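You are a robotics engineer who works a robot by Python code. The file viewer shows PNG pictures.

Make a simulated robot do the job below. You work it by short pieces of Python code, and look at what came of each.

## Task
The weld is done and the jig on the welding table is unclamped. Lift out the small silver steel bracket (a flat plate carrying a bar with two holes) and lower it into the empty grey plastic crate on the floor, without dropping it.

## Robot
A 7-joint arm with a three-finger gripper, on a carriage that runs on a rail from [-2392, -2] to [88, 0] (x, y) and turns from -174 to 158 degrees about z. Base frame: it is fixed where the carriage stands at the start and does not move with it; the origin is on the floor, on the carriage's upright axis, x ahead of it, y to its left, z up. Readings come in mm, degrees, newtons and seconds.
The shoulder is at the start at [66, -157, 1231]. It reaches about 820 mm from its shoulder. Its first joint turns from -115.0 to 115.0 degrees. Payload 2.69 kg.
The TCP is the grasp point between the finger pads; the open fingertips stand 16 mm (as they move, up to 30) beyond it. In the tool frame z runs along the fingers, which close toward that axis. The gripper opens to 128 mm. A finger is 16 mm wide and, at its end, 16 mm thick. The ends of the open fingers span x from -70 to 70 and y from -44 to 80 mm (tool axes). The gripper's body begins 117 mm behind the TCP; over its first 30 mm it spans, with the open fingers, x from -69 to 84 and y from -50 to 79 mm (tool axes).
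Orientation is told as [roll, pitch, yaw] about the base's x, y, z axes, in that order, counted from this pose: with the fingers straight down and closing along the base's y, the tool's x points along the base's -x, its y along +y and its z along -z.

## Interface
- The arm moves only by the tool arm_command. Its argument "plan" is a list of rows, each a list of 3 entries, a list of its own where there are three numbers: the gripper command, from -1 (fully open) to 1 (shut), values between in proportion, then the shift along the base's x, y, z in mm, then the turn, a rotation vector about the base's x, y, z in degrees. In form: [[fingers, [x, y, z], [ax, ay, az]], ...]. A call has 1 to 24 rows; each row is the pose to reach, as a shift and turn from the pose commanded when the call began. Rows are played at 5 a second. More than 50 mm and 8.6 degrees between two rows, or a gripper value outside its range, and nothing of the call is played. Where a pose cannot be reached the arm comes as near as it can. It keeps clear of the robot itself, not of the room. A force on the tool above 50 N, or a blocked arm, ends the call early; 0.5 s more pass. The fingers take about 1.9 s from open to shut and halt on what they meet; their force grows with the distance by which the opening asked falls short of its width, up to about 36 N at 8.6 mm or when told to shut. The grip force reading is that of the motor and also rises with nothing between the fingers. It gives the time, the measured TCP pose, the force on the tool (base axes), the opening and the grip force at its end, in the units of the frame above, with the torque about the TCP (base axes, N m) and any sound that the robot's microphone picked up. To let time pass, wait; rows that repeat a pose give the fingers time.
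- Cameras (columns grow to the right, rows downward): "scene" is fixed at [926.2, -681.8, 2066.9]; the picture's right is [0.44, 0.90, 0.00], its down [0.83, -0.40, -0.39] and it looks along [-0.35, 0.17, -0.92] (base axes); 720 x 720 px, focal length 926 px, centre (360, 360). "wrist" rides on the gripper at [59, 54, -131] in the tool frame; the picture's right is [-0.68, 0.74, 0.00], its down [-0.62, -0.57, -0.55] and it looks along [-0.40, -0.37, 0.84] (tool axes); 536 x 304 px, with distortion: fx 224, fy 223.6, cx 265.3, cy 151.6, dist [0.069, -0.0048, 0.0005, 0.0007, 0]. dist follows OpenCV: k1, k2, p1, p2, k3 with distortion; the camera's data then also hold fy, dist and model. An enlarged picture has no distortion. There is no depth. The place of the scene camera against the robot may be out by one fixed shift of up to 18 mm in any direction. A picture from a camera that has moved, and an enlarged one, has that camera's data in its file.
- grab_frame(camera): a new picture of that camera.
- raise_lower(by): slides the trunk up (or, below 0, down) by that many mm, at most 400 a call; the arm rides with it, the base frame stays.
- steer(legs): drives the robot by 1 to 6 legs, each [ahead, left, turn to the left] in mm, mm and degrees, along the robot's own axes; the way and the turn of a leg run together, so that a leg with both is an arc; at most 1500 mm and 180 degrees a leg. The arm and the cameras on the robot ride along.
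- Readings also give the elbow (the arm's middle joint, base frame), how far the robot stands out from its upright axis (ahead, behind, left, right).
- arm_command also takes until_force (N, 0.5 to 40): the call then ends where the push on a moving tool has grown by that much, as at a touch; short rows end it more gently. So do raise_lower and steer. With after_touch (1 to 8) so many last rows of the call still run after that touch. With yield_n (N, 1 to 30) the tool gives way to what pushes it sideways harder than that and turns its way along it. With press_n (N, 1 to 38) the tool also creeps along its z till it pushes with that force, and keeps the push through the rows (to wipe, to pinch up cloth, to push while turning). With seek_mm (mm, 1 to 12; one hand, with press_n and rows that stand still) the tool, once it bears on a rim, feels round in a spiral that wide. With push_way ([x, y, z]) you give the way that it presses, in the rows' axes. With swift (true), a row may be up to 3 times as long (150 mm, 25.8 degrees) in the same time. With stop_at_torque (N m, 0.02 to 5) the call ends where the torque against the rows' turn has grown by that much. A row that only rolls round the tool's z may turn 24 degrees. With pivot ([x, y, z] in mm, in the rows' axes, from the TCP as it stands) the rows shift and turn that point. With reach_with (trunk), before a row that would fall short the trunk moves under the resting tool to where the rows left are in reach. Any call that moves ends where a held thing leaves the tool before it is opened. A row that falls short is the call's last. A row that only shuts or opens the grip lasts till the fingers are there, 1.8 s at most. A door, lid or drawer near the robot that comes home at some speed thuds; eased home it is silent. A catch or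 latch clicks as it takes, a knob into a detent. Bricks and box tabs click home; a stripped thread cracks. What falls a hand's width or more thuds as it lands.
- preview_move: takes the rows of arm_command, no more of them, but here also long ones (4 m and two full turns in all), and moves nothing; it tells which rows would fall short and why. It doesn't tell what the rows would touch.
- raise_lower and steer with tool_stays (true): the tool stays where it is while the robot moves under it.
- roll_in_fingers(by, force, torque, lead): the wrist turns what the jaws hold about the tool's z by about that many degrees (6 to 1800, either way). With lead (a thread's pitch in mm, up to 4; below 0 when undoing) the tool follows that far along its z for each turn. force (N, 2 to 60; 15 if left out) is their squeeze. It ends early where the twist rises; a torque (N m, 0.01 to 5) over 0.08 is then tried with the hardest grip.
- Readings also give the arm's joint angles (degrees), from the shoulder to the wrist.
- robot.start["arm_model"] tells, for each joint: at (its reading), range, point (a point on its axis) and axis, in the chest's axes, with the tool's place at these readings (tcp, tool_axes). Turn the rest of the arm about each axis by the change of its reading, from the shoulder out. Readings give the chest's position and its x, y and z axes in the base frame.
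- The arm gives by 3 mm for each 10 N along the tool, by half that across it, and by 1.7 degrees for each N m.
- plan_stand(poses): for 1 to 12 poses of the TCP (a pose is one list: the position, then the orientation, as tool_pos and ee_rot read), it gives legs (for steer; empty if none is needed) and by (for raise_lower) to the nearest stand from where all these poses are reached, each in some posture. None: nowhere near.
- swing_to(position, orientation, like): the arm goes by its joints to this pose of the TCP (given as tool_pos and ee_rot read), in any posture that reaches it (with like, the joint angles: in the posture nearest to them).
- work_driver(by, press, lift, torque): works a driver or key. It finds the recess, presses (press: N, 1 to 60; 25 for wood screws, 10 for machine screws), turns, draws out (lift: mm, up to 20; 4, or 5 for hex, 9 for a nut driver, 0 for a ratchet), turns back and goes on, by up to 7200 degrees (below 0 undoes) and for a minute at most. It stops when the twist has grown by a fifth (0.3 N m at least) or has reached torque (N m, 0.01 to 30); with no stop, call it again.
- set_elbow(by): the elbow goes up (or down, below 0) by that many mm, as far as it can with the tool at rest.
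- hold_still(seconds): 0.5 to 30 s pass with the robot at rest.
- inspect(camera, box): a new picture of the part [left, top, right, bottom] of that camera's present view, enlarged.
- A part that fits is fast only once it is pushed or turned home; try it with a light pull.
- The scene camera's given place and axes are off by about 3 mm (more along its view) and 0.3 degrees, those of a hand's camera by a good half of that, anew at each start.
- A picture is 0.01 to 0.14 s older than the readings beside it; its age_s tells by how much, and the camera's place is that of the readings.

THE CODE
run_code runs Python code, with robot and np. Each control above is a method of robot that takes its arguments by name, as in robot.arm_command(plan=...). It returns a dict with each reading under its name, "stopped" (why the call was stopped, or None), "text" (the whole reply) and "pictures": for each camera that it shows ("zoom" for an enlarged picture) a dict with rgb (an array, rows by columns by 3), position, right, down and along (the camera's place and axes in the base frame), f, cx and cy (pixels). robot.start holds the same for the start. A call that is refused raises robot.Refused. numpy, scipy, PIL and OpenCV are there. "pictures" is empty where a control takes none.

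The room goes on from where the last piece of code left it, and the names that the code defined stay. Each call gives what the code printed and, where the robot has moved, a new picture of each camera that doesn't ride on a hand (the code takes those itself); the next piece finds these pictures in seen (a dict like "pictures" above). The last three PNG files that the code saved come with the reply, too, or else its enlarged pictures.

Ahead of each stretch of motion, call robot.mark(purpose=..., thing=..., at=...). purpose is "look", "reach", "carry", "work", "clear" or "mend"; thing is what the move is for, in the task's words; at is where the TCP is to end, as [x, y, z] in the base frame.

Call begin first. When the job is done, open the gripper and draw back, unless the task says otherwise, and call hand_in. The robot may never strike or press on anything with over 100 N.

Request:
begin()

```text
The code runs in /workdir/runs/start0.
t: 0.0
tool_pos: [276.3, -479.0, 1161.2]
ee_rot: [0.0, -0.1, 0.0]
force: [0.2, 0.6, -1.6]
ft_torque: [-0.01, -0.02, -0.03]
finger_gap: 128.1
grip_force: 0.0
joint angles: [87.7, -30.8, 25.4, 86.6, -22.9, 80.4, -79.8]
elbow: [151.1, -285.7, 1496.7]
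trunk travel left (down, up): [-868.0, 122.0]
robot x, y, heading: [-0.4, 5.2, -0.0]
stands out: [356.0, 2602.0, 229.0, 530.0]
chest position: [1.2, -0.1, 1251.3]
chest axes: [[1.0, 0.0, 0.0], [0.0, 1.0, 0.0], [0.0, 0.0, 1.0]]
at 0 s; pictures: scene
```

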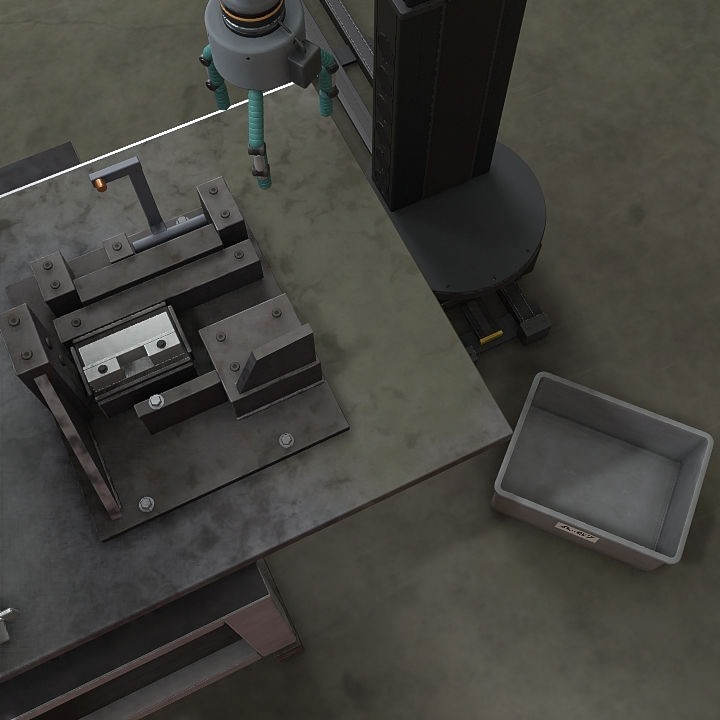

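```python
from PIL import Image
import cv2
print({k:v for k,v in robot.start.items() if k not in('pictures','text')})
for k,p in robot.start['pictures'].items(): print(k,{a:b for a,b in p.items() if a!='rgb'})
z=robot.inspect(camera='scene',box=[50,270,230,450])
print({a:b for a,b in z['pictures']['zoom'].items() if a!='rgb'})
Image.fromarray(z['pictures']['zoom']['rgb']).save('z1.png')
z2=robot.inspect(camera='scene',box=[0,140,380,560])
Image.fromarray(z2['pictures']['zoom']['rgb']).save('z2.png')
w=robot.grab_frame(camera='wrist')
print({a:b for a,b in w['pictures']['wrist'].items() if a!='rgb'})
Image.fromarray(w['pictures']['wrist']['rgb']).save('w.png')
```

```text
{'stopped': None, 't': 0.0, 'tool_pos': [276.3, -479.0, 1161.2], 'ee_rot': [0.0, -0.1, 0.0], 'force': [0.2, 0.6, -1.6], 'ft_torque': [-0.01, -0.02, -0.03], 'finger_gap': 128.1, 'grip_force': 0.0, 'joint angles': [87.7, -30.8, 25.4, 86.6, -22.9, 80.4, -79.8], 'elbow': [151.1, -285.7, 1496.7], 'trunk travel left (down, up)': [-868.0, 122.0], 'robot x, y, heading': [-0.4, 5.2, -0.0], 'stands out': [356.0, 2602.0, 229.0, 530.0], 'chest position': [1.2, -0.1, 1251.3], 'chest axes': [[1.0, 0.0, 0.0], [0.0, 1.0, 0.0], [0.0, 0.0, 1.0]], 'arm_model': {'at': [87.69, -30.78, 25.41, 86.6, -22.91, 80.42, -79.82], 'range': [[-112.0, 112.0], [-135.0, 135.0], [-18.0, 155.0], [2.0, 147.0], [-164.0, 164.0], [-164.0, 164.0], [-172.0, 172.0]], 'point': [[60.0, 0.0, -100.0], [66.3, -156.9, -20.0], [66.3, -156.9, 0.0], [150.9, -286.7, 244.4], [195.9, -355.7, 248.9], [276.1, -478.8, 189.5], [276.1, -478.8, 119.5]], 'axis': [[0.0, 0.0, -1.0], [0.0, 0.0, -1.0], [0.8378, 0.5459, 0.0], [0.8378, 0.5459, 0.0], [0.5061, -0.7768, -0.3748], [0.8525, 0.1528, -0.4999], [0.0003, -0.0001, -1.0]], 'slides': [False, False, False, False, False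, False, False], 'tcp': [276.2, -478.8, -90.5], 'tool_axes': [[-1.0, 0.0002, -0.0003], [0.0002, 1.0, -0.0001], [0.0003, -0.0001, -1.0]]}}
scene {'position': array([ 926.2, -681.8, 2066.9]), 'right': array([0.4383, 0.8988, 0.    ]), 'down': array([ 0.8285, -0.404 , -0.3878]), 'along': array([-0.3485,  0.1699, -0.9218]), 'f': 925.7, 'cx': 360.0, 'cy': 360.0, 'age_s': 0.05}
wrist {'position': array([ 218.4, -425.3, 1291.1]), 'right': array([ 0.6769,  0.736 , -0.0014]), 'down': array([ 0.6156, -0.5652,  0.5492]), 'along': array([ 0.4035, -0.3727, -0.8356]), 'f': 224.0, 'cx': 265.3, 'cy': 151.6, 'fy': 223.6, 'dist': array([ 0.069 , -0.0048,  0.0005,  0.0007,  0.    ]), 'model': 'radial', 'age_s': 0.026}
{'position': array([ 926.2, -681.8, 2066.9]), 'right': array([0.4383, 0.8988, 0.    ]), 'down': array([ 0.8285, -0.404 , -0.3878]), 'along': array([-0.3485,  0.1699, -0.9218]), 'f': 3702.9, 'cx': 1240.0, 'cy': 360.0, 'age_s': 0.05}
{'position': array([ 218.4, -425.3, 1291.1]), 'right': array([ 0.6769,  0.736 , -0.0014]), 'down': array([ 0.6156, -0.5652,  0.5492]), 'along': array([ 0.4035, -0.3727, -0.8356]), 'f': 224.0, 'cx': 265.3, 'cy': 151.6, 'fy': 223.6, 'dist': array([ 0.069 , -0.0048,  0.0005,  0.0007,  0.    ]), 'model': 'radial', 'age_s': 0.026}
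at 0 s; pictures: z1.png, z2.png, w.png
```

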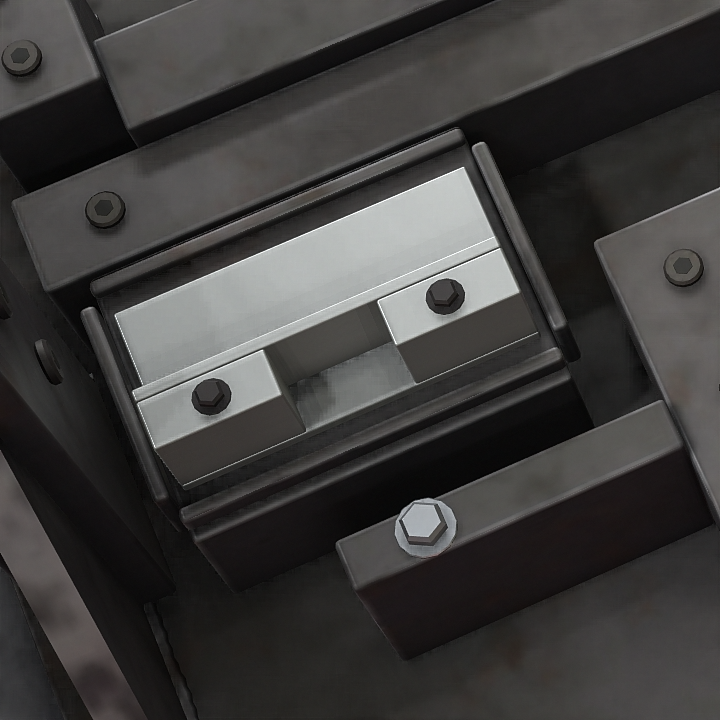

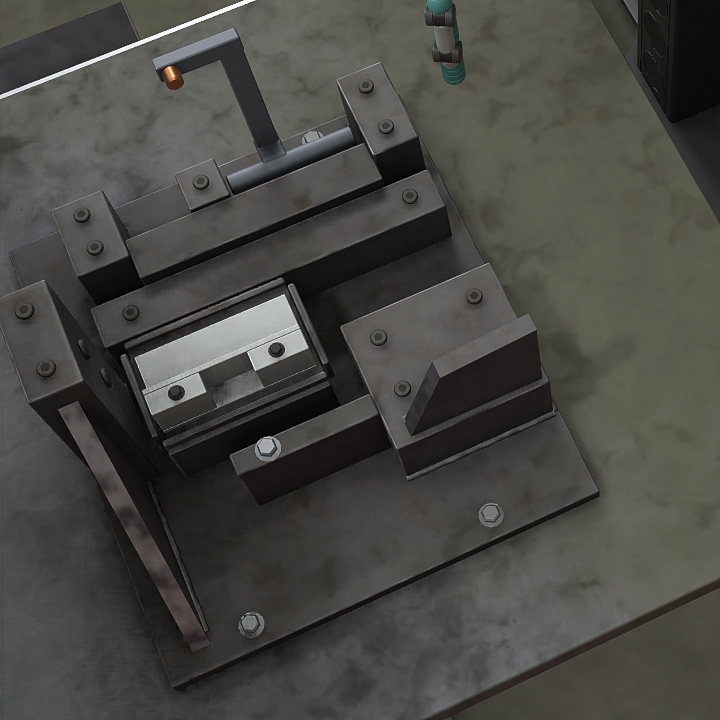

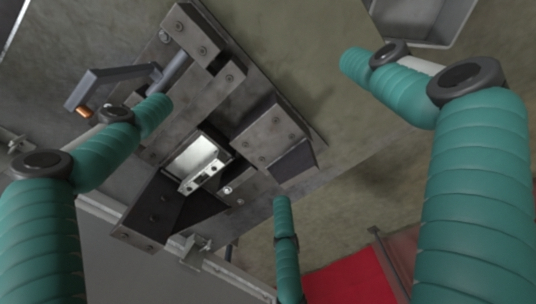

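```python
zs=robot.inspect(camera='scene',box=[70,290,200,420])['pictures']['zoom']
Image.fromarray(zs['rgb']).save('z1.png')
zw=robot.inspect(camera='wrist',box=[155,120,245,210])['pictures']['zoom']
print({a:b for a,b in zw.items() if a!='rgb'}, zw['rgb'].shape)
print({a:b for a,b in zs.items() if a!='rgb'}, zs['rgb'].shape)
Image.fromarray(zw['rgb']).save('z2.png')
zw2=robot.inspect(camera='wrist',box=[60,0,340,280])['pictures']['zoom']
Image.fromarray(zw2['rgb']).save('z3.png')
print({a:b for a,b in zw2.items() if a!='rgb'}, zw2['rgb'].shape)
```

```text
{'position': array([ 218.4, -425.3, 1291.1]), 'right': array([ 0.6769,  0.736 , -0.0014]), 'down': array([ 0.6156, -0.5652,  0.5492]), 'along': array([ 0.4035, -0.3727, -0.8356]), 'f': 764.2, 'cx': 487.7, 'cy': 107.8, 'age_s': 0.026} (306, 536, 3)
{'position': array([ 926.2, -681.8, 2066.9]), 'right': array([0.4383, 0.8988, 0.    ]), 'down': array([ 0.8285, -0.404 , -0.3878]), 'along': array([-0.3485,  0.1699, -0.9218]), 'f': 5127.2, 'cx': 1606.2, 'cy': 387.7, 'age_s': 0.05} (720, 720, 3)
{'position': array([ 218.4, -425.3, 1291.1]), 'right': array([ 0.6769,  0.736 , -0.0014]), 'down': array([ 0.6156, -0.5652,  0.5492]), 'along': array([ 0.4035, -0.3727, -0.8356]), 'f': 252.0, 'cx': 292.9, 'cy': 165.3, 'age_s': 0.026} (306, 536, 3)
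at 0 s; pictures: z1.png, z2.png, z3.png
```

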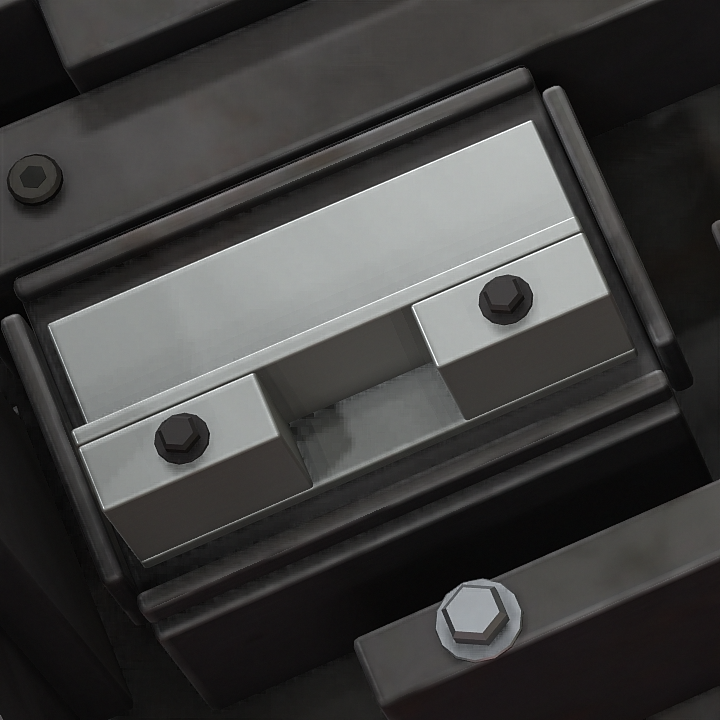

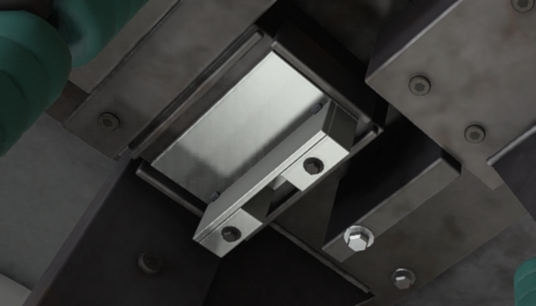

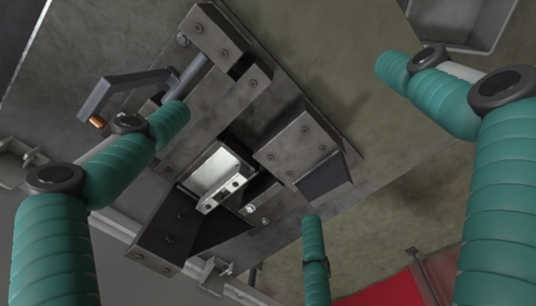

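```python
def ray(c,u,v):
    d=c['along']+c['right']*(u-c['cx'])/c['f']+c['down']*(v-c['cy'])/c['f']
    return np.array(c['position'],float),d/np.linalg.norm(d)
def tri(*obs):
    A=np.zeros((3,3));b=np.zeros(3);rs=[ray(*o) for o in obs]
    for p,d in rs:
        M=np.eye(3)-np.outer(d,d);A+=M;b+=M@p
    X=np.linalg.solve(A,b)
    return X.round(1),[round(float(np.linalg.norm(np.cross(X-p,d))),1) for p,d in rs]
def onz(c,u,v,z):
    p,d=ray(c,u,v);return (p+d*(z-p[2])/d[2]).round(1)
def proj(c,X):
    r=np.array(X,float)-c['position'];z=r@c['along']
    return (c['cx']+c['f']*(r@c['right'])/z, c['cy']+c['f']*(r@c['down'])/z)
for n,a,b in [('h1',(182,437),(231,234)),('h2',(506,299),(313,166)),('pbr',(533,121),(273,51)),('pbl',(50,324),(151,164)),('sb',(477,611),(358,240)),('bb',(35,178),(108,121)),
 ('bar back right',(577,218),(322,130)),('bar back left',(76,429),(194,238)),('bar fr',(609,293),(351,151)),('bar fl',(104,509),(221,257))]:
    print(n,tri((zs,*a),(zw,*b)))
zw3=robot.inspect(camera='wrist',box=[170,130,240,200])['pictures']['zoom']
Image.fromarray(zw3['rgb']).resize((536*2,306*2),Image.LANCZOS).save('z2.png')
print({a:b for a,b in zw3.items() if a!='rgb'})
```

```text
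h1 (array([ 355.6, -783.6,  919.9]), [2.7, 2.7])
h2 (array([ 355.5, -700.2,  920.4]), [2.2, 2.2])
pbr (array([ 294.7, -676.4,  885.4]), [2.4, 2.4])
pbl (array([ 294. , -806.4,  883.8]), [2.6, 2.6])
sb (array([ 422.5, -736.5,  906.9]), [2.2, 2.2])
bb (array([ 254.8, -796.2,  885. ]), [2.9, 2.9])
bar back right (array([ 342. , -676.6,  919. ]), [2.2, 2.2])
bar back left (array([ 341.7, -806.1,  918.4]), [2.8, 2.8])
bar fr (array([ 364.2, -676.5,  918.2]), [2.7, 2.7])
bar fl (array([ 364.3, -807. ,  918.3]), [2.7, 2.7])
{'position': array([ 218.4, -425.3, 1291.1]), 'right': array([ 0.6769,  0.736 , -0.0014]), 'down': array([ 0.6156, -0.5652,  0.5492]), 'along': array([ 0.4035, -0.3727, -0.8356]), 'f': 981.1, 'cx': 529.4, 'cy': 94.7, 'age_s': 0.026}
at 0 s; pictures: z2.png
```

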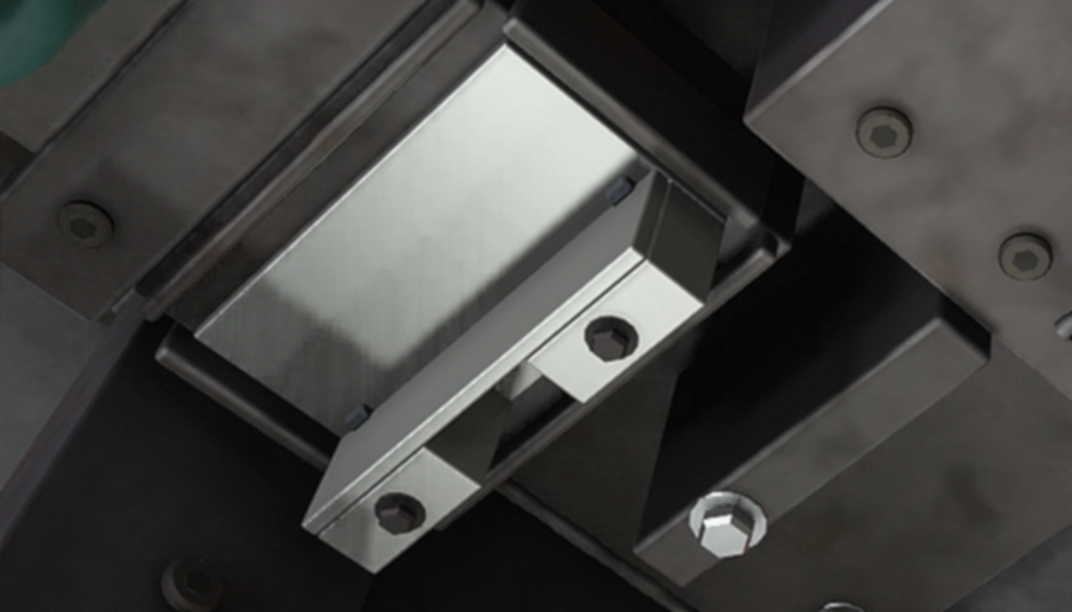

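```python
zc=robot.inspect(camera='scene',box=[470,340,720,590])['pictures']['zoom']
Image.fromarray(zc['rgb']).save('z1.png')
zg=robot.inspect(camera='scene',box=[170,0,370,200])['pictures']['zoom']
Image.fromarray(zg['rgb']).save('z2.png')
zwc=robot.inspect(camera='wrist',box=[90,130,270,270])['pictures']['zoom']
Image.fromarray(zwc['rgb']).resize((536*2,306*2),Image.LANCZOS).save('z3.png')
for c in (zc,zg,zwc): print({a:b for a,b in c.items() if a in('f','cx','cy')})
```

```text
{'f': 2666.1, 'cx': -316.8, 'cy': 57.6}
{'f': 3332.7, 'cx': 684.0, 'cy': 1296.0}
{'f': 497.2, 'cx': 450.3, 'cy': 47.9}
at 0 s; pictures: z1.png, z2.png, z3.png
```

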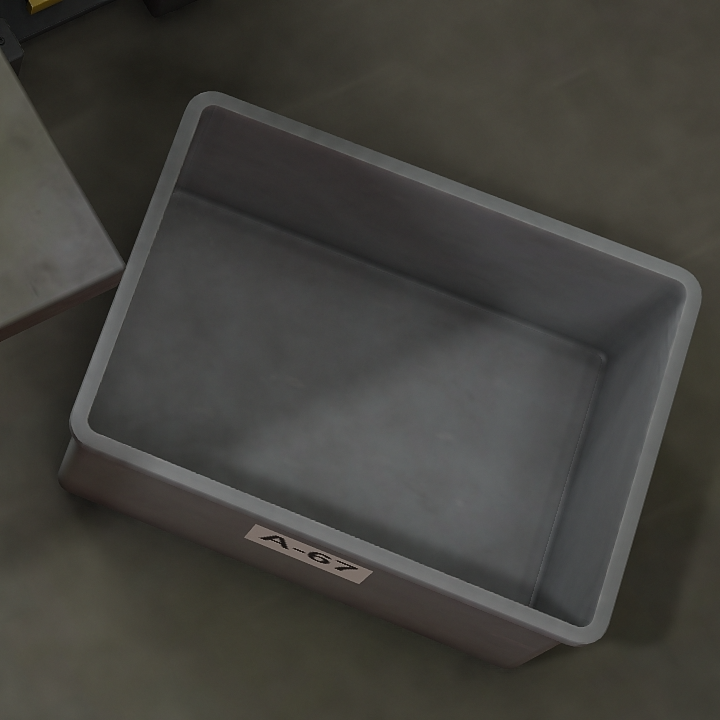

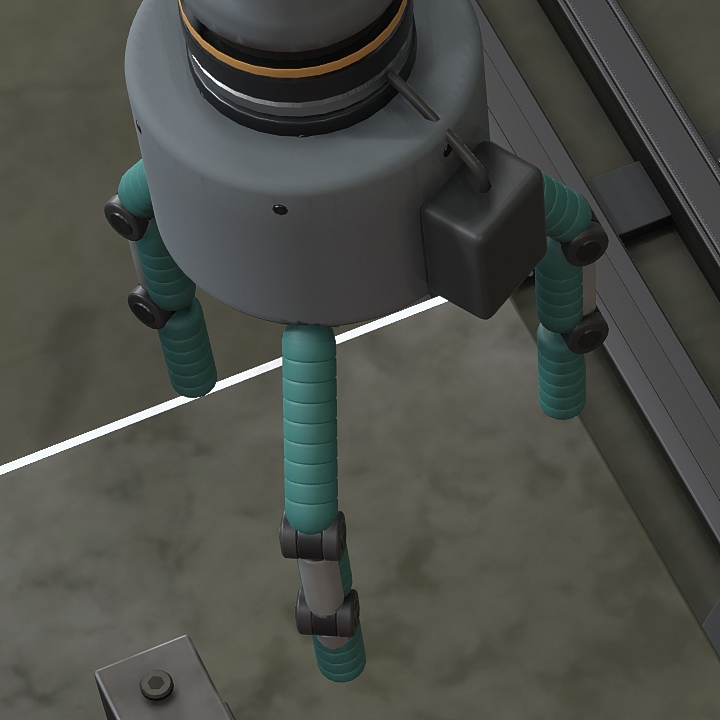

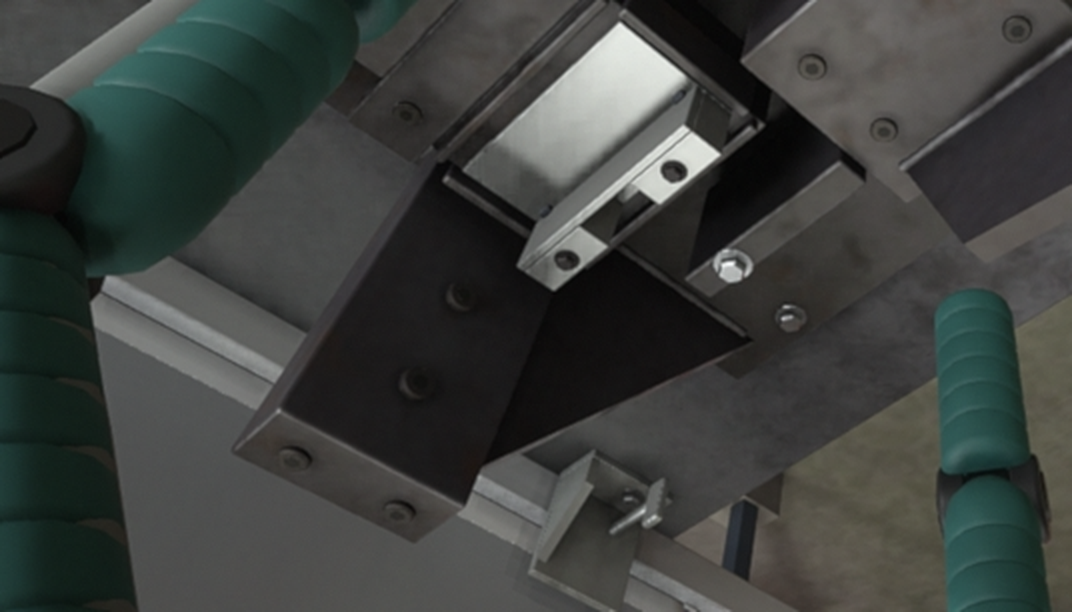

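```python
zj=z2['pictures']['zoom']
h=lambda u,v:(u/2,v/2)
# post top
for n,a,b in [('post back/+y',(45,281),h(281,409)),('post front/+y',(85,381),h(465,505)),('post front/-y',(31,403),h(415,543)),('bolt1',(25,310),h(294,458)),('bolt2',(45,368),h(398,512)),
  ('blk corner',(342,327),h(743,62)),('blk bolt',(378,337),h(812,66)),('blk bolt2',(402,388),h(884,129)),('base bolt',(250,624),h(790,318)),('base corner',(174,686),h(735,377))]:
    print(n,tri((zj,*a),(zwc,*b)))
# clamp
for n,a,b in [('copper',(173,77),(97,122)),('clamp elbow',(237,30),(104,77)),('clamp end',(154,60),(78,110)),('rib top',(528,315),(340,150))]:
    print(n,tri((zj,*a),(zw2,*b)))
# nest rim
for n,a,b in [('rim br',(552,92),h(512,26)),('rim bl',(12,320),h(163,352)),('rim back r',(524,74),h(470,5)),('rim front r',(660,378),h(768,243))]:
    print(n,tri((zs,*a),(zw3,*b)))
# fingertips in scene
print('tips'); 
for u,v in [(194,378),(562,400),(341,660)]:
    print(onz(zg,u,v,1161.2-8))
print('expect',[ (276.3+72*np.cos(a),-479+72*np.sin(a)) for a in np.radians([210,90,330])])
# crate
for n,p in [('fl back-left',(178,190)),('fl back right',(606,358))]: print(n,onz(zc,*p,5))
print('outer bottom',onz(zc,58,485,0),onz(zc,515,670,0))
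for z in (150,180,200,220):
    print(z,[onz(zc,*p,z)[:2] for p in [(205,103),(688,283),(587,629),(86,428)]])
sc=robot.start['pictures']['scene']
for z in (780,800,820): print('table corner',onz(sc,512,432,z),onz(sc,297,82,z))
```

```text
post back/+y (array([ 286.2, -829.9, 1028.5]), [3.3, 3.3])
post front/+y (array([ 373. , -829.3, 1028. ]), [2.5, 2.5])
post front/-y (array([ 373.2, -868.7, 1029. ]), [2.7, 2.7])
bolt1 (array([ 304.3, -849.5, 1031.8]), [3.4, 3.4])
bolt2 (array([ 353.8, -850.7, 1031.5]), [3.3, 3.3])
blk corner (array([ 345.9, -645.9,  893.2]), [1.7, 1.7])
blk bolt (array([ 368.2, -622.7,  895.7]), [2.0, 2.0])
blk bolt2 (array([ 417.5, -622.7,  895.2]), [1.9, 1.9])
base bolt (array([ 521.9, -807.4,  825.2]), [2.4, 2.4])
base corner (array([ 540. , -880.5,  820. ]), [1.3, 1.3])
copper (array([ 145.9, -687. , 1007.4]), [3.2, 3.2])
clamp elbow (array([ 128.3, -626.3, 1010.3]), [3.0, 3.0])
clamp end (array([ 120.8, -695. , 1001.2]), [4.2, 4.2])
rib top (array([ 420.2, -510.3,  933.5]), [2.6, 2.6])
rim br (array([ 291.6, -669.1,  890. ]), [2.4, 2.4])
rim bl (array([ 291.1, -814.1,  887.7]), [2.8, 2.8])
rim back r (array([ 282. , -673.7,  887. ]), [2.3, 2.3])
rim front r (array([ 375.3, -673.6,  885.6]), [2.7, 2.7])
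tips
[ 207.4 -514.7 1153.2]
[ 269.8 -407.3 1153.2]
[ 331.6 -515.3 1153.2]
expect [(np.float64(213.94617092752043), np.float64(-515.0)), (np.float64(276.3), np.float64(-407.0)), (np.float64(338.6538290724796), np.float64(-515.0))]
fl back-left [431.  12.   5.]
fl back right [705.3 248.2   5. ]
outer bottom [ 602.6 -195.5    0. ] [882.3  49.2   0. ]
150 [array([412.9,  18. ]), array([698.7, 271. ]), array([883.6,  58.3]), array([ 597.7, -191.5])]
180 [array([420.9,   7. ]), array([702.3, 256.1]), array([884.2,  46.7]), array([ 602.9, -199.2])]
200 [array([ 4.263e+02, -3.000e-01]), array([704.7, 246.2]), array([884.7,  39. ]), array([ 606.3, -204.3])]
220 [array([431.6,  -7.6]), array([707. , 236.2]), array([885.1,  31.3]), array([ 609.7, -209.4])]
table corner [ 639.5 -295.1  780. ] [ -75.9 -314.2  780. ]
table corner [ 643.9 -301.1  800. ] [ -60.4 -319.9  800. ]
table corner [ 648.4 -307.1  820. ] [ -44.8 -325.6  820. ]
at 0 s; pictures: none, as the robot has not moved
```

```python
from scipy.spatial.transform import Rotation as Rot
for th in (0,8,12,16,20,24,28,32):
    P=[[344,-735,918,0,-th,-90],[344,-725,1000,0,-th,-90]]
    try:
        r=robot.plan_stand(poses=P); print(th,r['text'])
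    except Exception as e: print(th,'err',e)
```

```text
0 legs: None
by: None
8 legs: None
by: None
12 legs: None
by: None
16 legs: None
by: None
20 legs: None
by: None
24 legs: [[85.6, 0.1, 0.0]]
by: 0.0
28 legs: [[85.6, 0.1, 0.0]]
by: 0.0
32 legs: [[85.6, 0.1, 0.0]]
by: 0.0
at 0 s; pictures: scene
```

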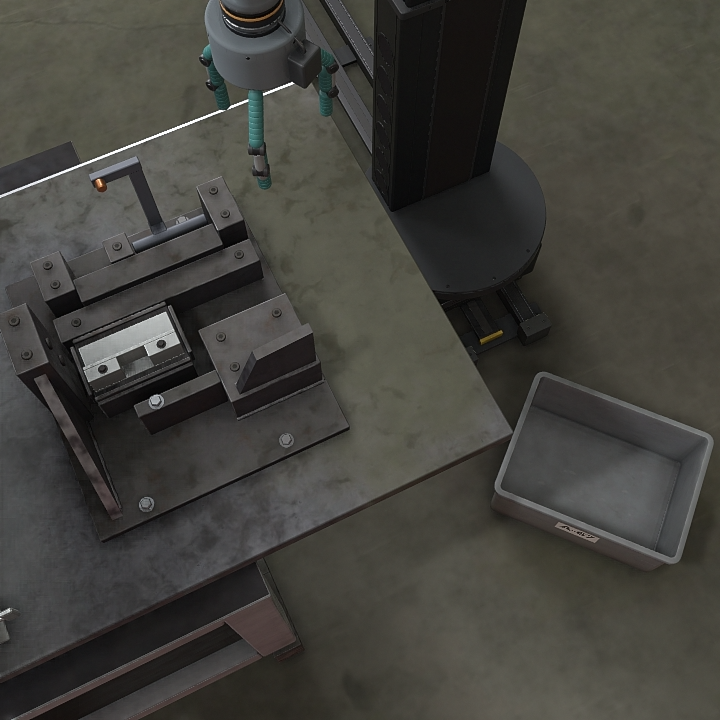

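```python
from scipy.optimize import least_squares
AM=robot.start['arm_model']
q0=np.array(AM['at']);PT=np.array(AM['point']);AX=np.array(AM['axis']);RG=np.array(AM['range'])
R0=np.diag([-1.,1,-1])
def fk(q,chest=(1.2,-0.1,1251.3),hd=0):
    R=np.eye(3);t=np.zeros(3);pts=[]
    for i in range(7):
        pts.append(R@PT[i]+t)
        Ri=Rot.from_rotvec(AX[i]/np.linalg.norm(AX[i])*np.radians(q[i]-q0[i])).as_matrix()
        t=t+R@(PT[i]-Ri@PT[i]);R=R@Ri
    H=Rot.from_euler('z',hd,degrees=True).as_matrix()
    return H@(R@np.array(AM['tcp'])+t)+chest, H@R@np.array(AM['tool_axes']).T, [H@p+chest for p in pts]
def Rof(e): return Rot.from_euler('xyz',e,degrees=True).as_matrix()@R0
def ik(p,e,chest,hd=0,qi=q0,w=0.02):
    Rt=Rof(e)
    def f(q):
        a,R,_=fk(q,chest,hd)
        return np.r_[a-p,5*np.degrees(Rot.from_matrix(R@Rt.T).as_rotvec()),w*(q-qi)]
    s=least_squares(f,np.clip(qi,RG[:,0]+.1,RG[:,1]-.1),bounds=(RG[:,0],RG[:,1]))
    return s.x.round(0),round(float(np.linalg.norm(s.fun[:6])),1)
for hd in (0,-30,-50,-70):
  for th in (12,16,20,24,28):
    print(hd,th,ik(np.array([341,-735,918]),[0,-th,-90],np.array([87,0,1251.3]),hd,qi=q0+[hd-15,0,0,0,0,0,0]))
```

```text
0 12 (array([ 74.,   0.,  90.,  16., -24.,  72.,  -3.]), 18.4)
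0 16 (array([ 74.,  -0.,  90.,  16., -24.,  68.,  -0.]), 5.6)
0 20 (array([ 75.,  -2.,  81.,  37., -22.,  50.,  10.]), 0.0)
0 24 (array([ 72.,   1.,  76.,  51., -23.,  35.,  18.]), 0.0)
0 28 (array([ 57.,  19.,  75.,  57., -23.,  25.,  21.]), 0.0)
-30 12 (array([ 44.,  -1.,  86.,  24., -23.,  69.,   0.]), 0.1)
-30 16 (array([ 45.,  -3.,  77.,  46., -20.,  49.,  11.]), 0.0)
-30 20 (array([ 42.,  -0.,  72.,  58., -21.,  36.,  18.]), 0.0)
-30 24 (array([ 29.,  15.,  70.,  65., -23.,  26.,  22.]), 0.0)
-30 28 (array([ 14.,  36.,  72.,  63., -22.,  21.,  20.]), 0.0)
-50 12 (array([ 24.,  -4.,  79.,  40., -21.,  58.,   7.]), 0.0)
-50 16 (array([ 23.,  -4.,  73.,  54., -20.,  44.,  15.]), 0.0)
-50 20 (array([ 19.,   2.,  70.,  64., -22.,  32.,  23.]), 0.0)
-50 24 (array([  2.,  23.,  69.,  67., -23.,  24.,  24.]), 0.0)
-50 28 (array([-13.,  42.,  72.,  64., -23.,  20.,  22.]), 0.0)
-70 12 (array([  3.,  -4.,  77.,  44., -21.,  56.,  10.]), 0.0)
-70 16 (array([  2.,  -4.,  72.,  56., -21.,  43.,  18.]), 0.0)
-70 20 (array([ -3.,   2.,  69.,  66., -24.,  32.,  26.]), 0.0)
-70 24 (array([-22.,  25.,  69.,  68., -25.,  24.,  26.]), 0.0)
-70 28 (array([-37.,  44.,  72.,  64., -24.,  21.,  24.]), 0.1)
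at 0 s; pictures: none, as the robot has not moved
```

```python
for P in ([[344,735,918,0,12,-90]],[[344,735,918,0,24,-90]],[[0,-720,918,0,0,-90]],[[0,720,918,0,0,-90]],[[0,-690,918,0,0,-90]],[[-500,-690,918,0,0,-90]],[[344,-735,918,0,-22,-90]],[[655,15,45,0,-22,40]],[[655,15,45,0,-14,40]],[[-2900,0,900,0,0,0]]):
    try:
        r=robot.plan_stand(poses=P); print(P,r['text'].replace('\n',' '))
    except Exception as e: print('err',e)
zm=robot.inspect(camera='scene',box=[260,0,620,360])['pictures']['zoom']
Image.fromarray(np.clip(zm['rgb'].astype(float)**0.7*255**0.3*1.3,0,255).astype('uint8')).save('z1.png')
```

```text
[[344, 735, 918, 0, 12, -90]] legs: None by: None
[[344, 735, 918, 0, 24, -90]] legs: None by: None
[[0, -720, 918, 0, 0, -90]] legs: None by: None
[[0, 720, 918, 0, 0, -90]] legs: None by: None
[[0, -690, 918, 0, 0, -90]] legs: None by: None
[[-500, -690, 918, 0, 0, -90]] legs: None by: None
[[344, -735, 918, 0, -22, -90]] legs: [[85.6, 0.1, 0.0]] by: 0.0
[[655, 15, 45, 0, -22, 40]] legs: [[85.6, 0.1, 0.0], [0.0, 0.0, 15.0]] by: -800.0
[[655, 15, 45, 0, -14, 40]] legs: [[85.6, 0.1, 0.0], [0.0, 0.0, 15.0]] by: -800.0
[[-2900, 0, 900, 0, 0, 0]] legs: None by: None
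at 0 s; pictures: scene, z1.png
```

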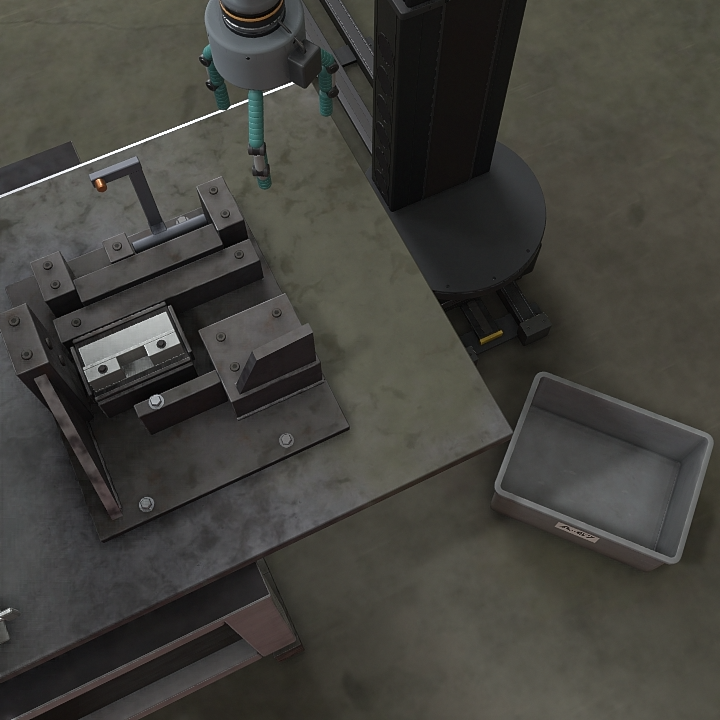

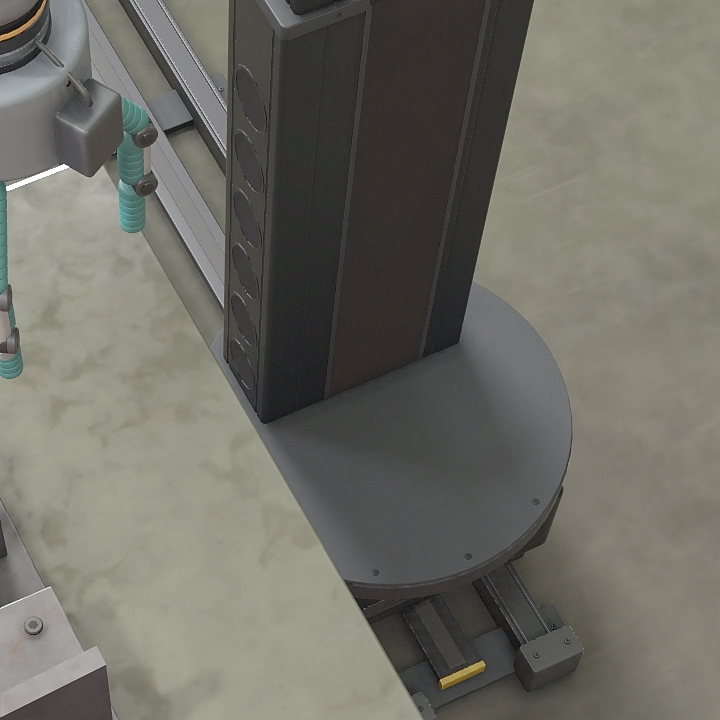

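```python
def show(r): print(r['text'])
def ease(n):
    t=np.arange(1,n+1)/n
    # trapezoid-like smooth profile
    return t-0.6*np.sin(2*np.pi*t)/(2*np.pi)
def rows_to(p0,e0,p1,e1,n,g0,g1,gfrac=0.6):
    rv=Rot.from_matrix(Rof(e1)@Rof(e0).T).as_rotvec(degrees=True)
    return [[float(g0+(g1-g0)*min(1,(i+1)/(n*gfrac))),list(map(float,s*(np.array(p1,float)-p0))),list(map(float,s*rv))] for i,s in enumerate(ease(n))]
TH=21.
back=np.array([0,np.sin(np.radians(TH)),np.cos(np.radians(TH))])
G=np.array([341,-736,919.])
robot.mark(purpose='reach',thing='silver steel bracket',at=list(map(float,G)))
r=robot.steer(legs=[[85.6,0,0]]);show(r)
H=G+70*back
plan=rows_to(np.array(r['tool_pos']),r['ee_rot'],H,[0,-TH,-90],19,-1,0.35)
pv=plan+[[0.35,list(map(float,G-r['tool_pos'])),plan[-1][2]]]
show(robot.preview_move(plan=pv))
w1=robot.grab_frame(camera='wrist')['pictures']['wrist']
zw4=robot.inspect(camera='wrist',box=[130,100,220,190])['pictures']['zoom']
Image.fromarray(zw4['rgb']).resize((536*2,306*2),Image.LANCZOS).save('z2.png')
```

```text
t: 1.6
tool_pos: [359.9, -477.9, 1160.9]
ee_rot: [0.0, -0.2, 0.0]
force: [-1.5, 0.4, 0.6]
ft_torque: [-0.01, -0.01, 0.04]
finger_gap: 128.1
grip_force: 0.1
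joint angles: [87.7, -30.8, 25.4, 86.6, -22.9, 80.4, -79.8]
elbow: [236.4, -287.9, 1496.1]
trunk travel left (down, up): [-868.0, 122.0]
robot x, y, heading: [84.7, 3.4, -0.1]
stands out: [355.0, 2686.0, 229.0, 530.0]
chest position: [83.9, -0.3, 1250.7]
chest axes: [[1.0, 0.0009, 0.0009], [-0.0009, 1.0, 0.0], [-0.0009, 0.0, 1.0]]
every row is in reach
at 2 s; pictures: scene, z2.png
```

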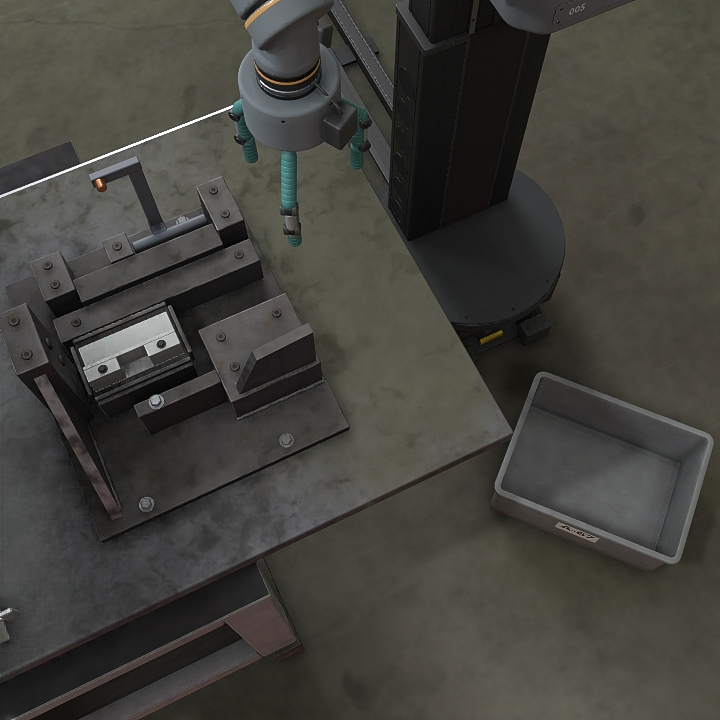

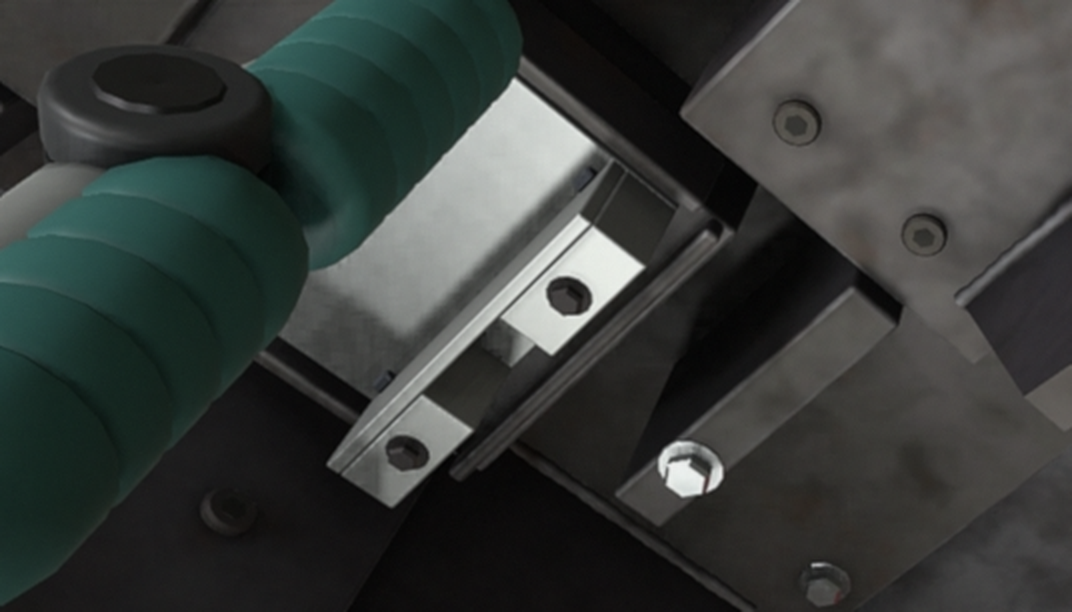

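```python
for n,a,b in [('h1',(400,514),(407,453)),('h2',(611,339),(570,296)),('fl',(377,573),(390,507)),('fr',(703,301),(643,266)),('bl',(304,523),(328,463))]:
    print(n,tri((zw3,*h(*a)),(zw4,*h(*b))))
robot.mark(purpose='reach',thing='silver steel bracket',at=list(map(float,G)))
r=robot.arm_command(plan=plan);show(r)
w2=robot.grab_frame(camera='wrist')['pictures']['wrist']
Image.fromarray(w2['rgb']).resize((536*2,304*2),Image.LANCZOS).save('w.png')
print({a:b for a,b in w2.items() if a!='rgb'})
```

```text
h1 (array([ 359.3, -787.2,  914.1]), [0.4, 0.4])
h2 (array([ 359.8, -704.5,  912.1]), [0.3, 0.3])
fl (array([ 367.2, -806.8,  916.6]), [0.8, 0.8])
fr (array([ 368.3, -681.6,  909.8]), [0.9, 0.9])
bl (array([ 345.1, -810.2,  912.3]), [0.6, 0.6])
t: 5.9
tool_pos: [343.0, -711.7, 984.7]
ee_rot: [-0.1, -21.0, -89.7]
force: [-0.5, 0.3, -0.8]
ft_torque: [0.03, 0.0, 0.0]
finger_gap: 41.7
grip_force: 0.1
joint angles: [76.4, -5.6, 63.9, 59.7, -22.5, 43.1, 15.9]
elbow: [270.7, -410.3, 1344.3]
joints allow a turn about the tool's z of: [170.0, -190.0]
trunk travel left (down, up): [-868.0, 122.0]
robot x, y, heading: [84.9, 3.4, -0.1]
stands out: [335.0, 2687.0, 229.0, 757.0]
chest position: [84.8, 0.4, 1252.2]
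chest axes: [[1.0, 0.0009, 0.0001], [-0.0009, 1.0, 0.0], [-0.0001, 0.0, 1.0]]
{'position': array([ 396.2, -610.5, 1085.8]), 'right': array([ 0.7379, -0.6305,  0.2407]), 'down': array([-0.5635, -0.3794,  0.7339]), 'along': array([-0.3714, -0.6772, -0.6352]), 'f': 224.0, 'cx': 265.3, 'cy': 151.6, 'fy': 223.6, 'dist': array([ 0.069 , -0.0048,  0.0005,  0.0007,  0.    ]), 'model': 'radial', 'age_s': 0.034}
at 6 s; pictures: scene, w.png
```

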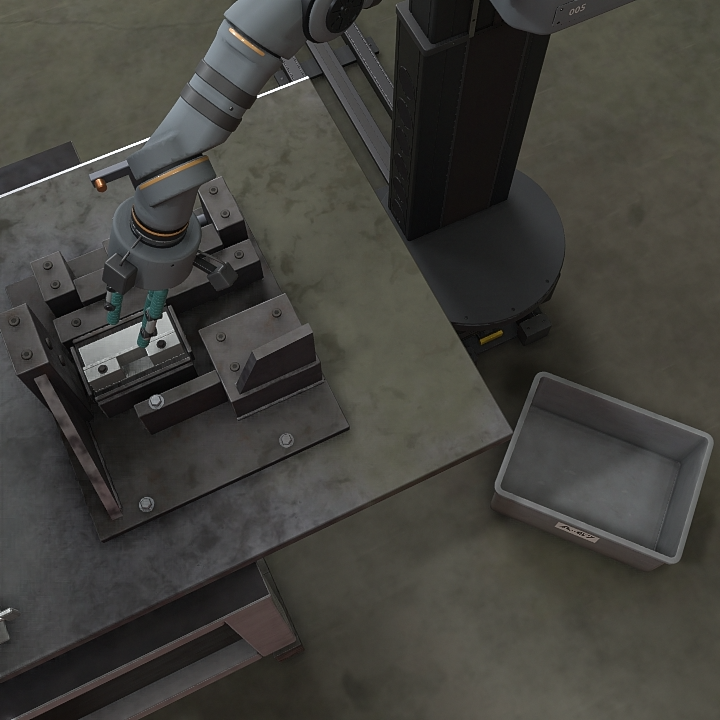

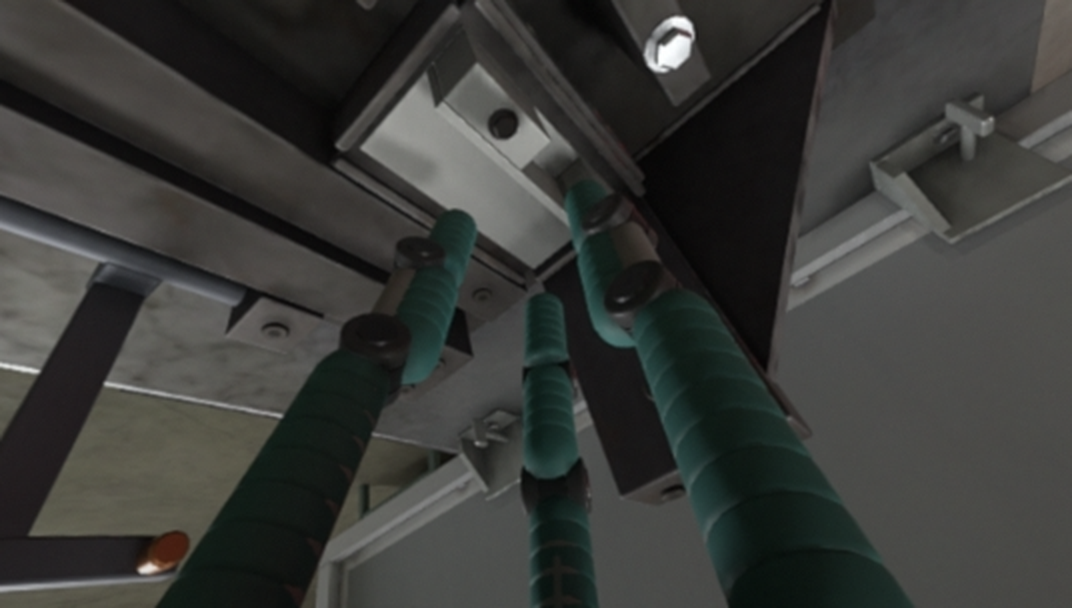

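```python
zw5=robot.inspect(camera='wrist',box=[150,10,350,124])['pictures']['zoom']
def sv(c,name,s=2,gam=0.75): 
    a=(255*(c['rgb']/255.)**gam).astype('uint8')
    Image.fromarray(a).resize((a.shape[1]*s,a.shape[0]*s),Image.LANCZOS).save(name)
sv(zw5,'z1.png')
zw6=robot.inspect(camera='wrist',box=[190,70,360,167])['pictures']['zoom']
sv(zw6,'z2.png')
zs2=robot.inspect(camera='scene',box=[70,270,200,400])['pictures']['zoom']
sv(zs2,'z3.png',1)
for c in (zw5,zw6,zs2): print({a:b for a,b in c.items() if a in('f','cx','cy')})
```

```text
{'f': 609.2, 'cx': 308.2, 'cy': 378.2}
{'f': 711.3, 'cx': 238.1, 'cy': 257.2}
{'f': 5127.2, 'cx': 1606.2, 'cy': 498.5}
at 6 s; pictures: z1.png, z2.png, z3.png
```

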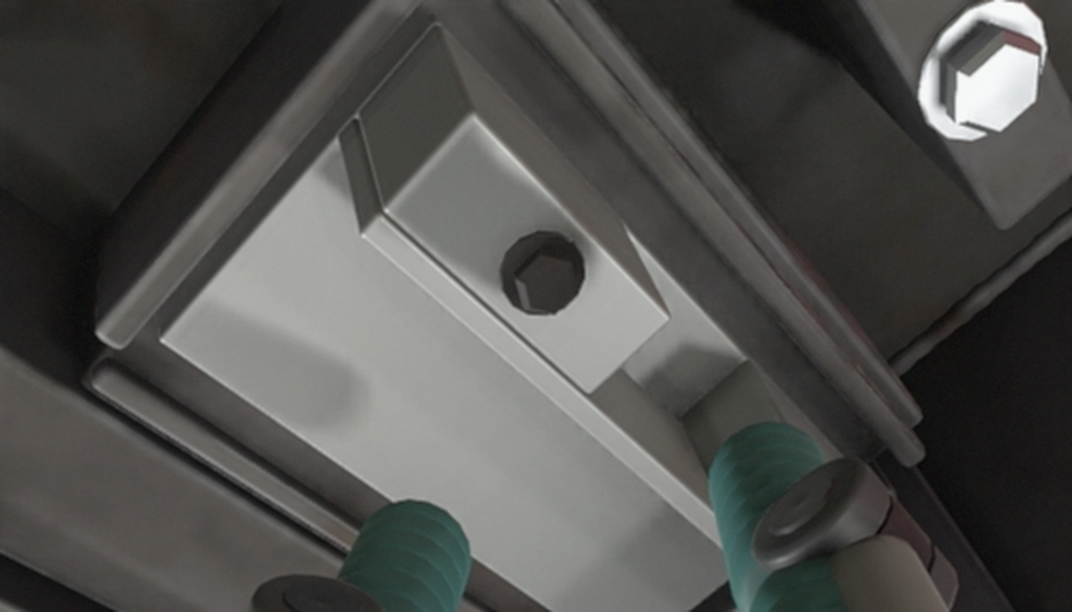

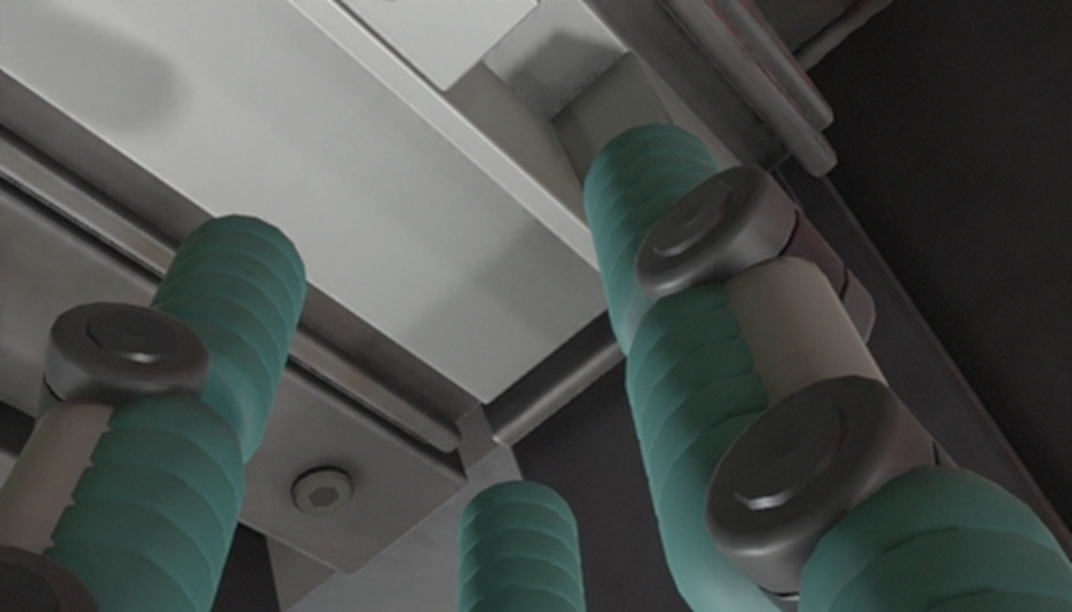

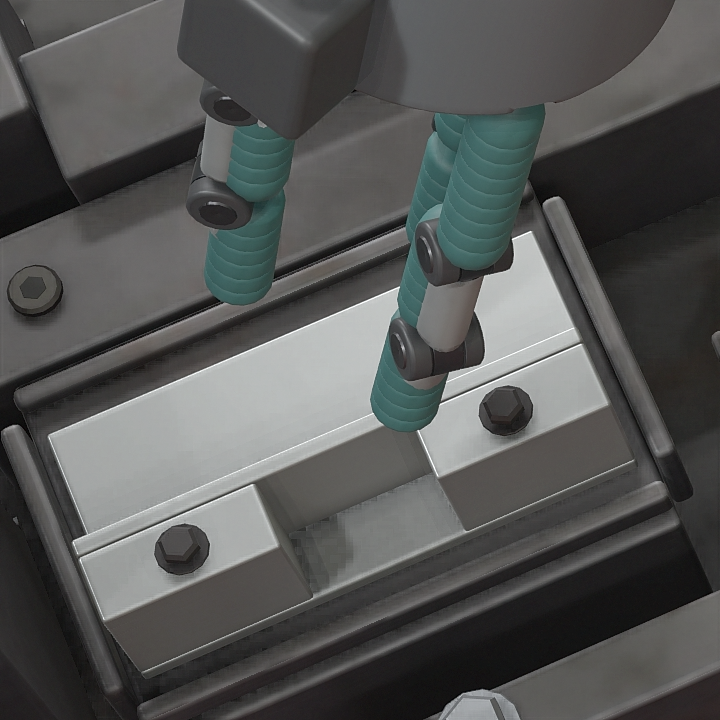

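```python
OB={'wall_br':[(zs,577,218),(zw3,*h(633,249)),(zw4,*h(580,213)),(zw5,*h(362,235))],
'b2_fr':[(zs,609,293),(zw3,*h(703,301)),(zw4,*h(643,266)),(zw5,*h(474,114))],
'b2_fl':[(zs,439,366),(zw3,*h(582,403)),(zw4,*h(551,355)),(zw5,*h(670,317))],
'b2_bl':[(zs,412,307),(zw3,*h(528,360)),(zw4,*h(499,318)),(zw5,*h(590,392))],
'pl_br':[(zs,533,121),(zw3,*h(506,44)),(zw5,*h(161,340))],
'pl_bl':[(zs,50,324),(zw3,*h(195,334)),(zw6,*h(484,404))],
'pl_fr':[(zs,635,350),(zw5,*h(438,26))],
'notch_far_front_bottom':[(zs,313,485),(zw5,*h(747,360))],
'b1_rb':[(zs,254,373),(zw3,*h(424,448)),(zw4,*h(423,396))],
'b1_rf':[(zs,280,433),(zw3,*h(480,485)),(zw4,*h(472,429))],
'wall_bl':[(zs,76,429),(zw3,*h(304,523)),(zw4,*h(328,463))],
'b1_fl':[(zs,104,509),(zw3,*h(377,573)),(zw4,*h(390,507))],
'bb':[(zs,35,178),(zw3,*h(85,226)),(zw6,*h(323,492))]}
names=list(OB)
def res(x):
    s=x[:3];out=[]
    for i,n in enumerate(names):
        X=x[3+3*i:6+3*i]
        for c,u,v in OB[n]:
            p,d=ray(c,u,v)
            if c is zs: p=p+s
            out+=list(np.cross(X-p,d)*(1.5 if c in () or c is zw5 or c is zw6 else 1))
    return np.r_[out,0.05*s]
x0=np.r_[0,0,0,np.concatenate([tri(*OB[n])[0] for n in names])]
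s=least_squares(res,x0);print('shift',s.x[:3].round(1),'rms',np.sqrt(np.mean(s.fun**2)))
for i,n in enumerate(names):
    ws=[o for o in OB[n] if o[0] is not zs]
    print(n,s.x[3+3*i:6+3*i].round(1), tri(*ws) if len(ws)>1 else '')
SH=s.x[:3]
# fingertips: overlay predicted tip spheres
P=np.array(r['tool_pos']);Rt=Rof(r['ee_rot']);Rr=41.7/2+8
im=cv2.resize((255*(zw6['rgb']/255.)**.75).astype('uint8'),None,fx=2,fy=2,interpolation=cv2.INTER_CUBIC)
im2=(255*(zs2['rgb']/255.)**.75).astype('uint8').copy()
zs2c=dict(zs2,position=zs2['position']+SH)
for a in (90,210,330):
    for ext,col in((16,(255,0,0)),(23,(255,255,0)),(30,(0,128,255))):
        X=P+Rt@np.array([Rr*np.cos(np.radians(a)),Rr*np.sin(np.radians(a)),ext-8])
        for c,I,k in((zw6,im,2),(zs2c,im2,1)):
            u,v=proj(c,X);rad=8*c['f']/((X-c['position'])@c['along'])
            cv2.circle(I,(int(u*k),int(v*k)),int(rad*k),col,1)
Image.fromarray(im).save('z1.png');Image.fromarray(im2).save('z2.png')
```

```text
shift [13.4 -0.6  6.4] rms 0.7504139619170219
wall_br [ 346.2 -678.6  911.6] (array([ 345.9, -678.6,  912.7]), [0.7, 1.2, 1.9])
b2_fr [ 368.7 -679.2  910.8] (array([ 368.4, -679.6,  911.1]), [0.7, 1.8, 2.1])
b2_fl [ 368.8 -724.2  910.8] (array([ 368.7, -725. ,  910.9]), [0.8, 1.7, 2.4])
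b2_bl [ 350.9 -724.4  910.5] (array([ 350.8, -724.9,  910.9]), [0.2, 2.1, 2.2])
pl_br [ 298.  -678.4  876. ] (array([ 297.9, -678.7,  876.4]), [1.3, 1.3])
pl_bl [ 297.1 -810.2  874.9] (array([ 297.2, -810.4,  875.2]), [1.0, 1.0])
pl_fr [ 369.1 -678.7  874.6] 
notch_far_front_bottom [ 368.8 -765.2  875.1] 
b1_rb [ 350.8 -766.1  912.3] (array([ 351. , -767.9,  910.6]), [0.5, 0.5])
b1_rf [ 368.3 -766.   911.8] (array([ 368.1, -766.3,  911.8]), [0.6, 0.6])
wall_bl [ 345.4 -810.4  911.8] (array([ 345.1, -810.2,  912.3]), [0.6, 0.6])
b1_fl [ 368.6 -811.1  912. ] (array([ 367.2, -806.8,  916.6]), [0.8, 0.8])
bb [ 257.8 -799.8  876.1] (array([ 258.1, -800. ,  876.5]), [1.3, 1.3])
at 6 s; pictures: z1.png, z2.png
```

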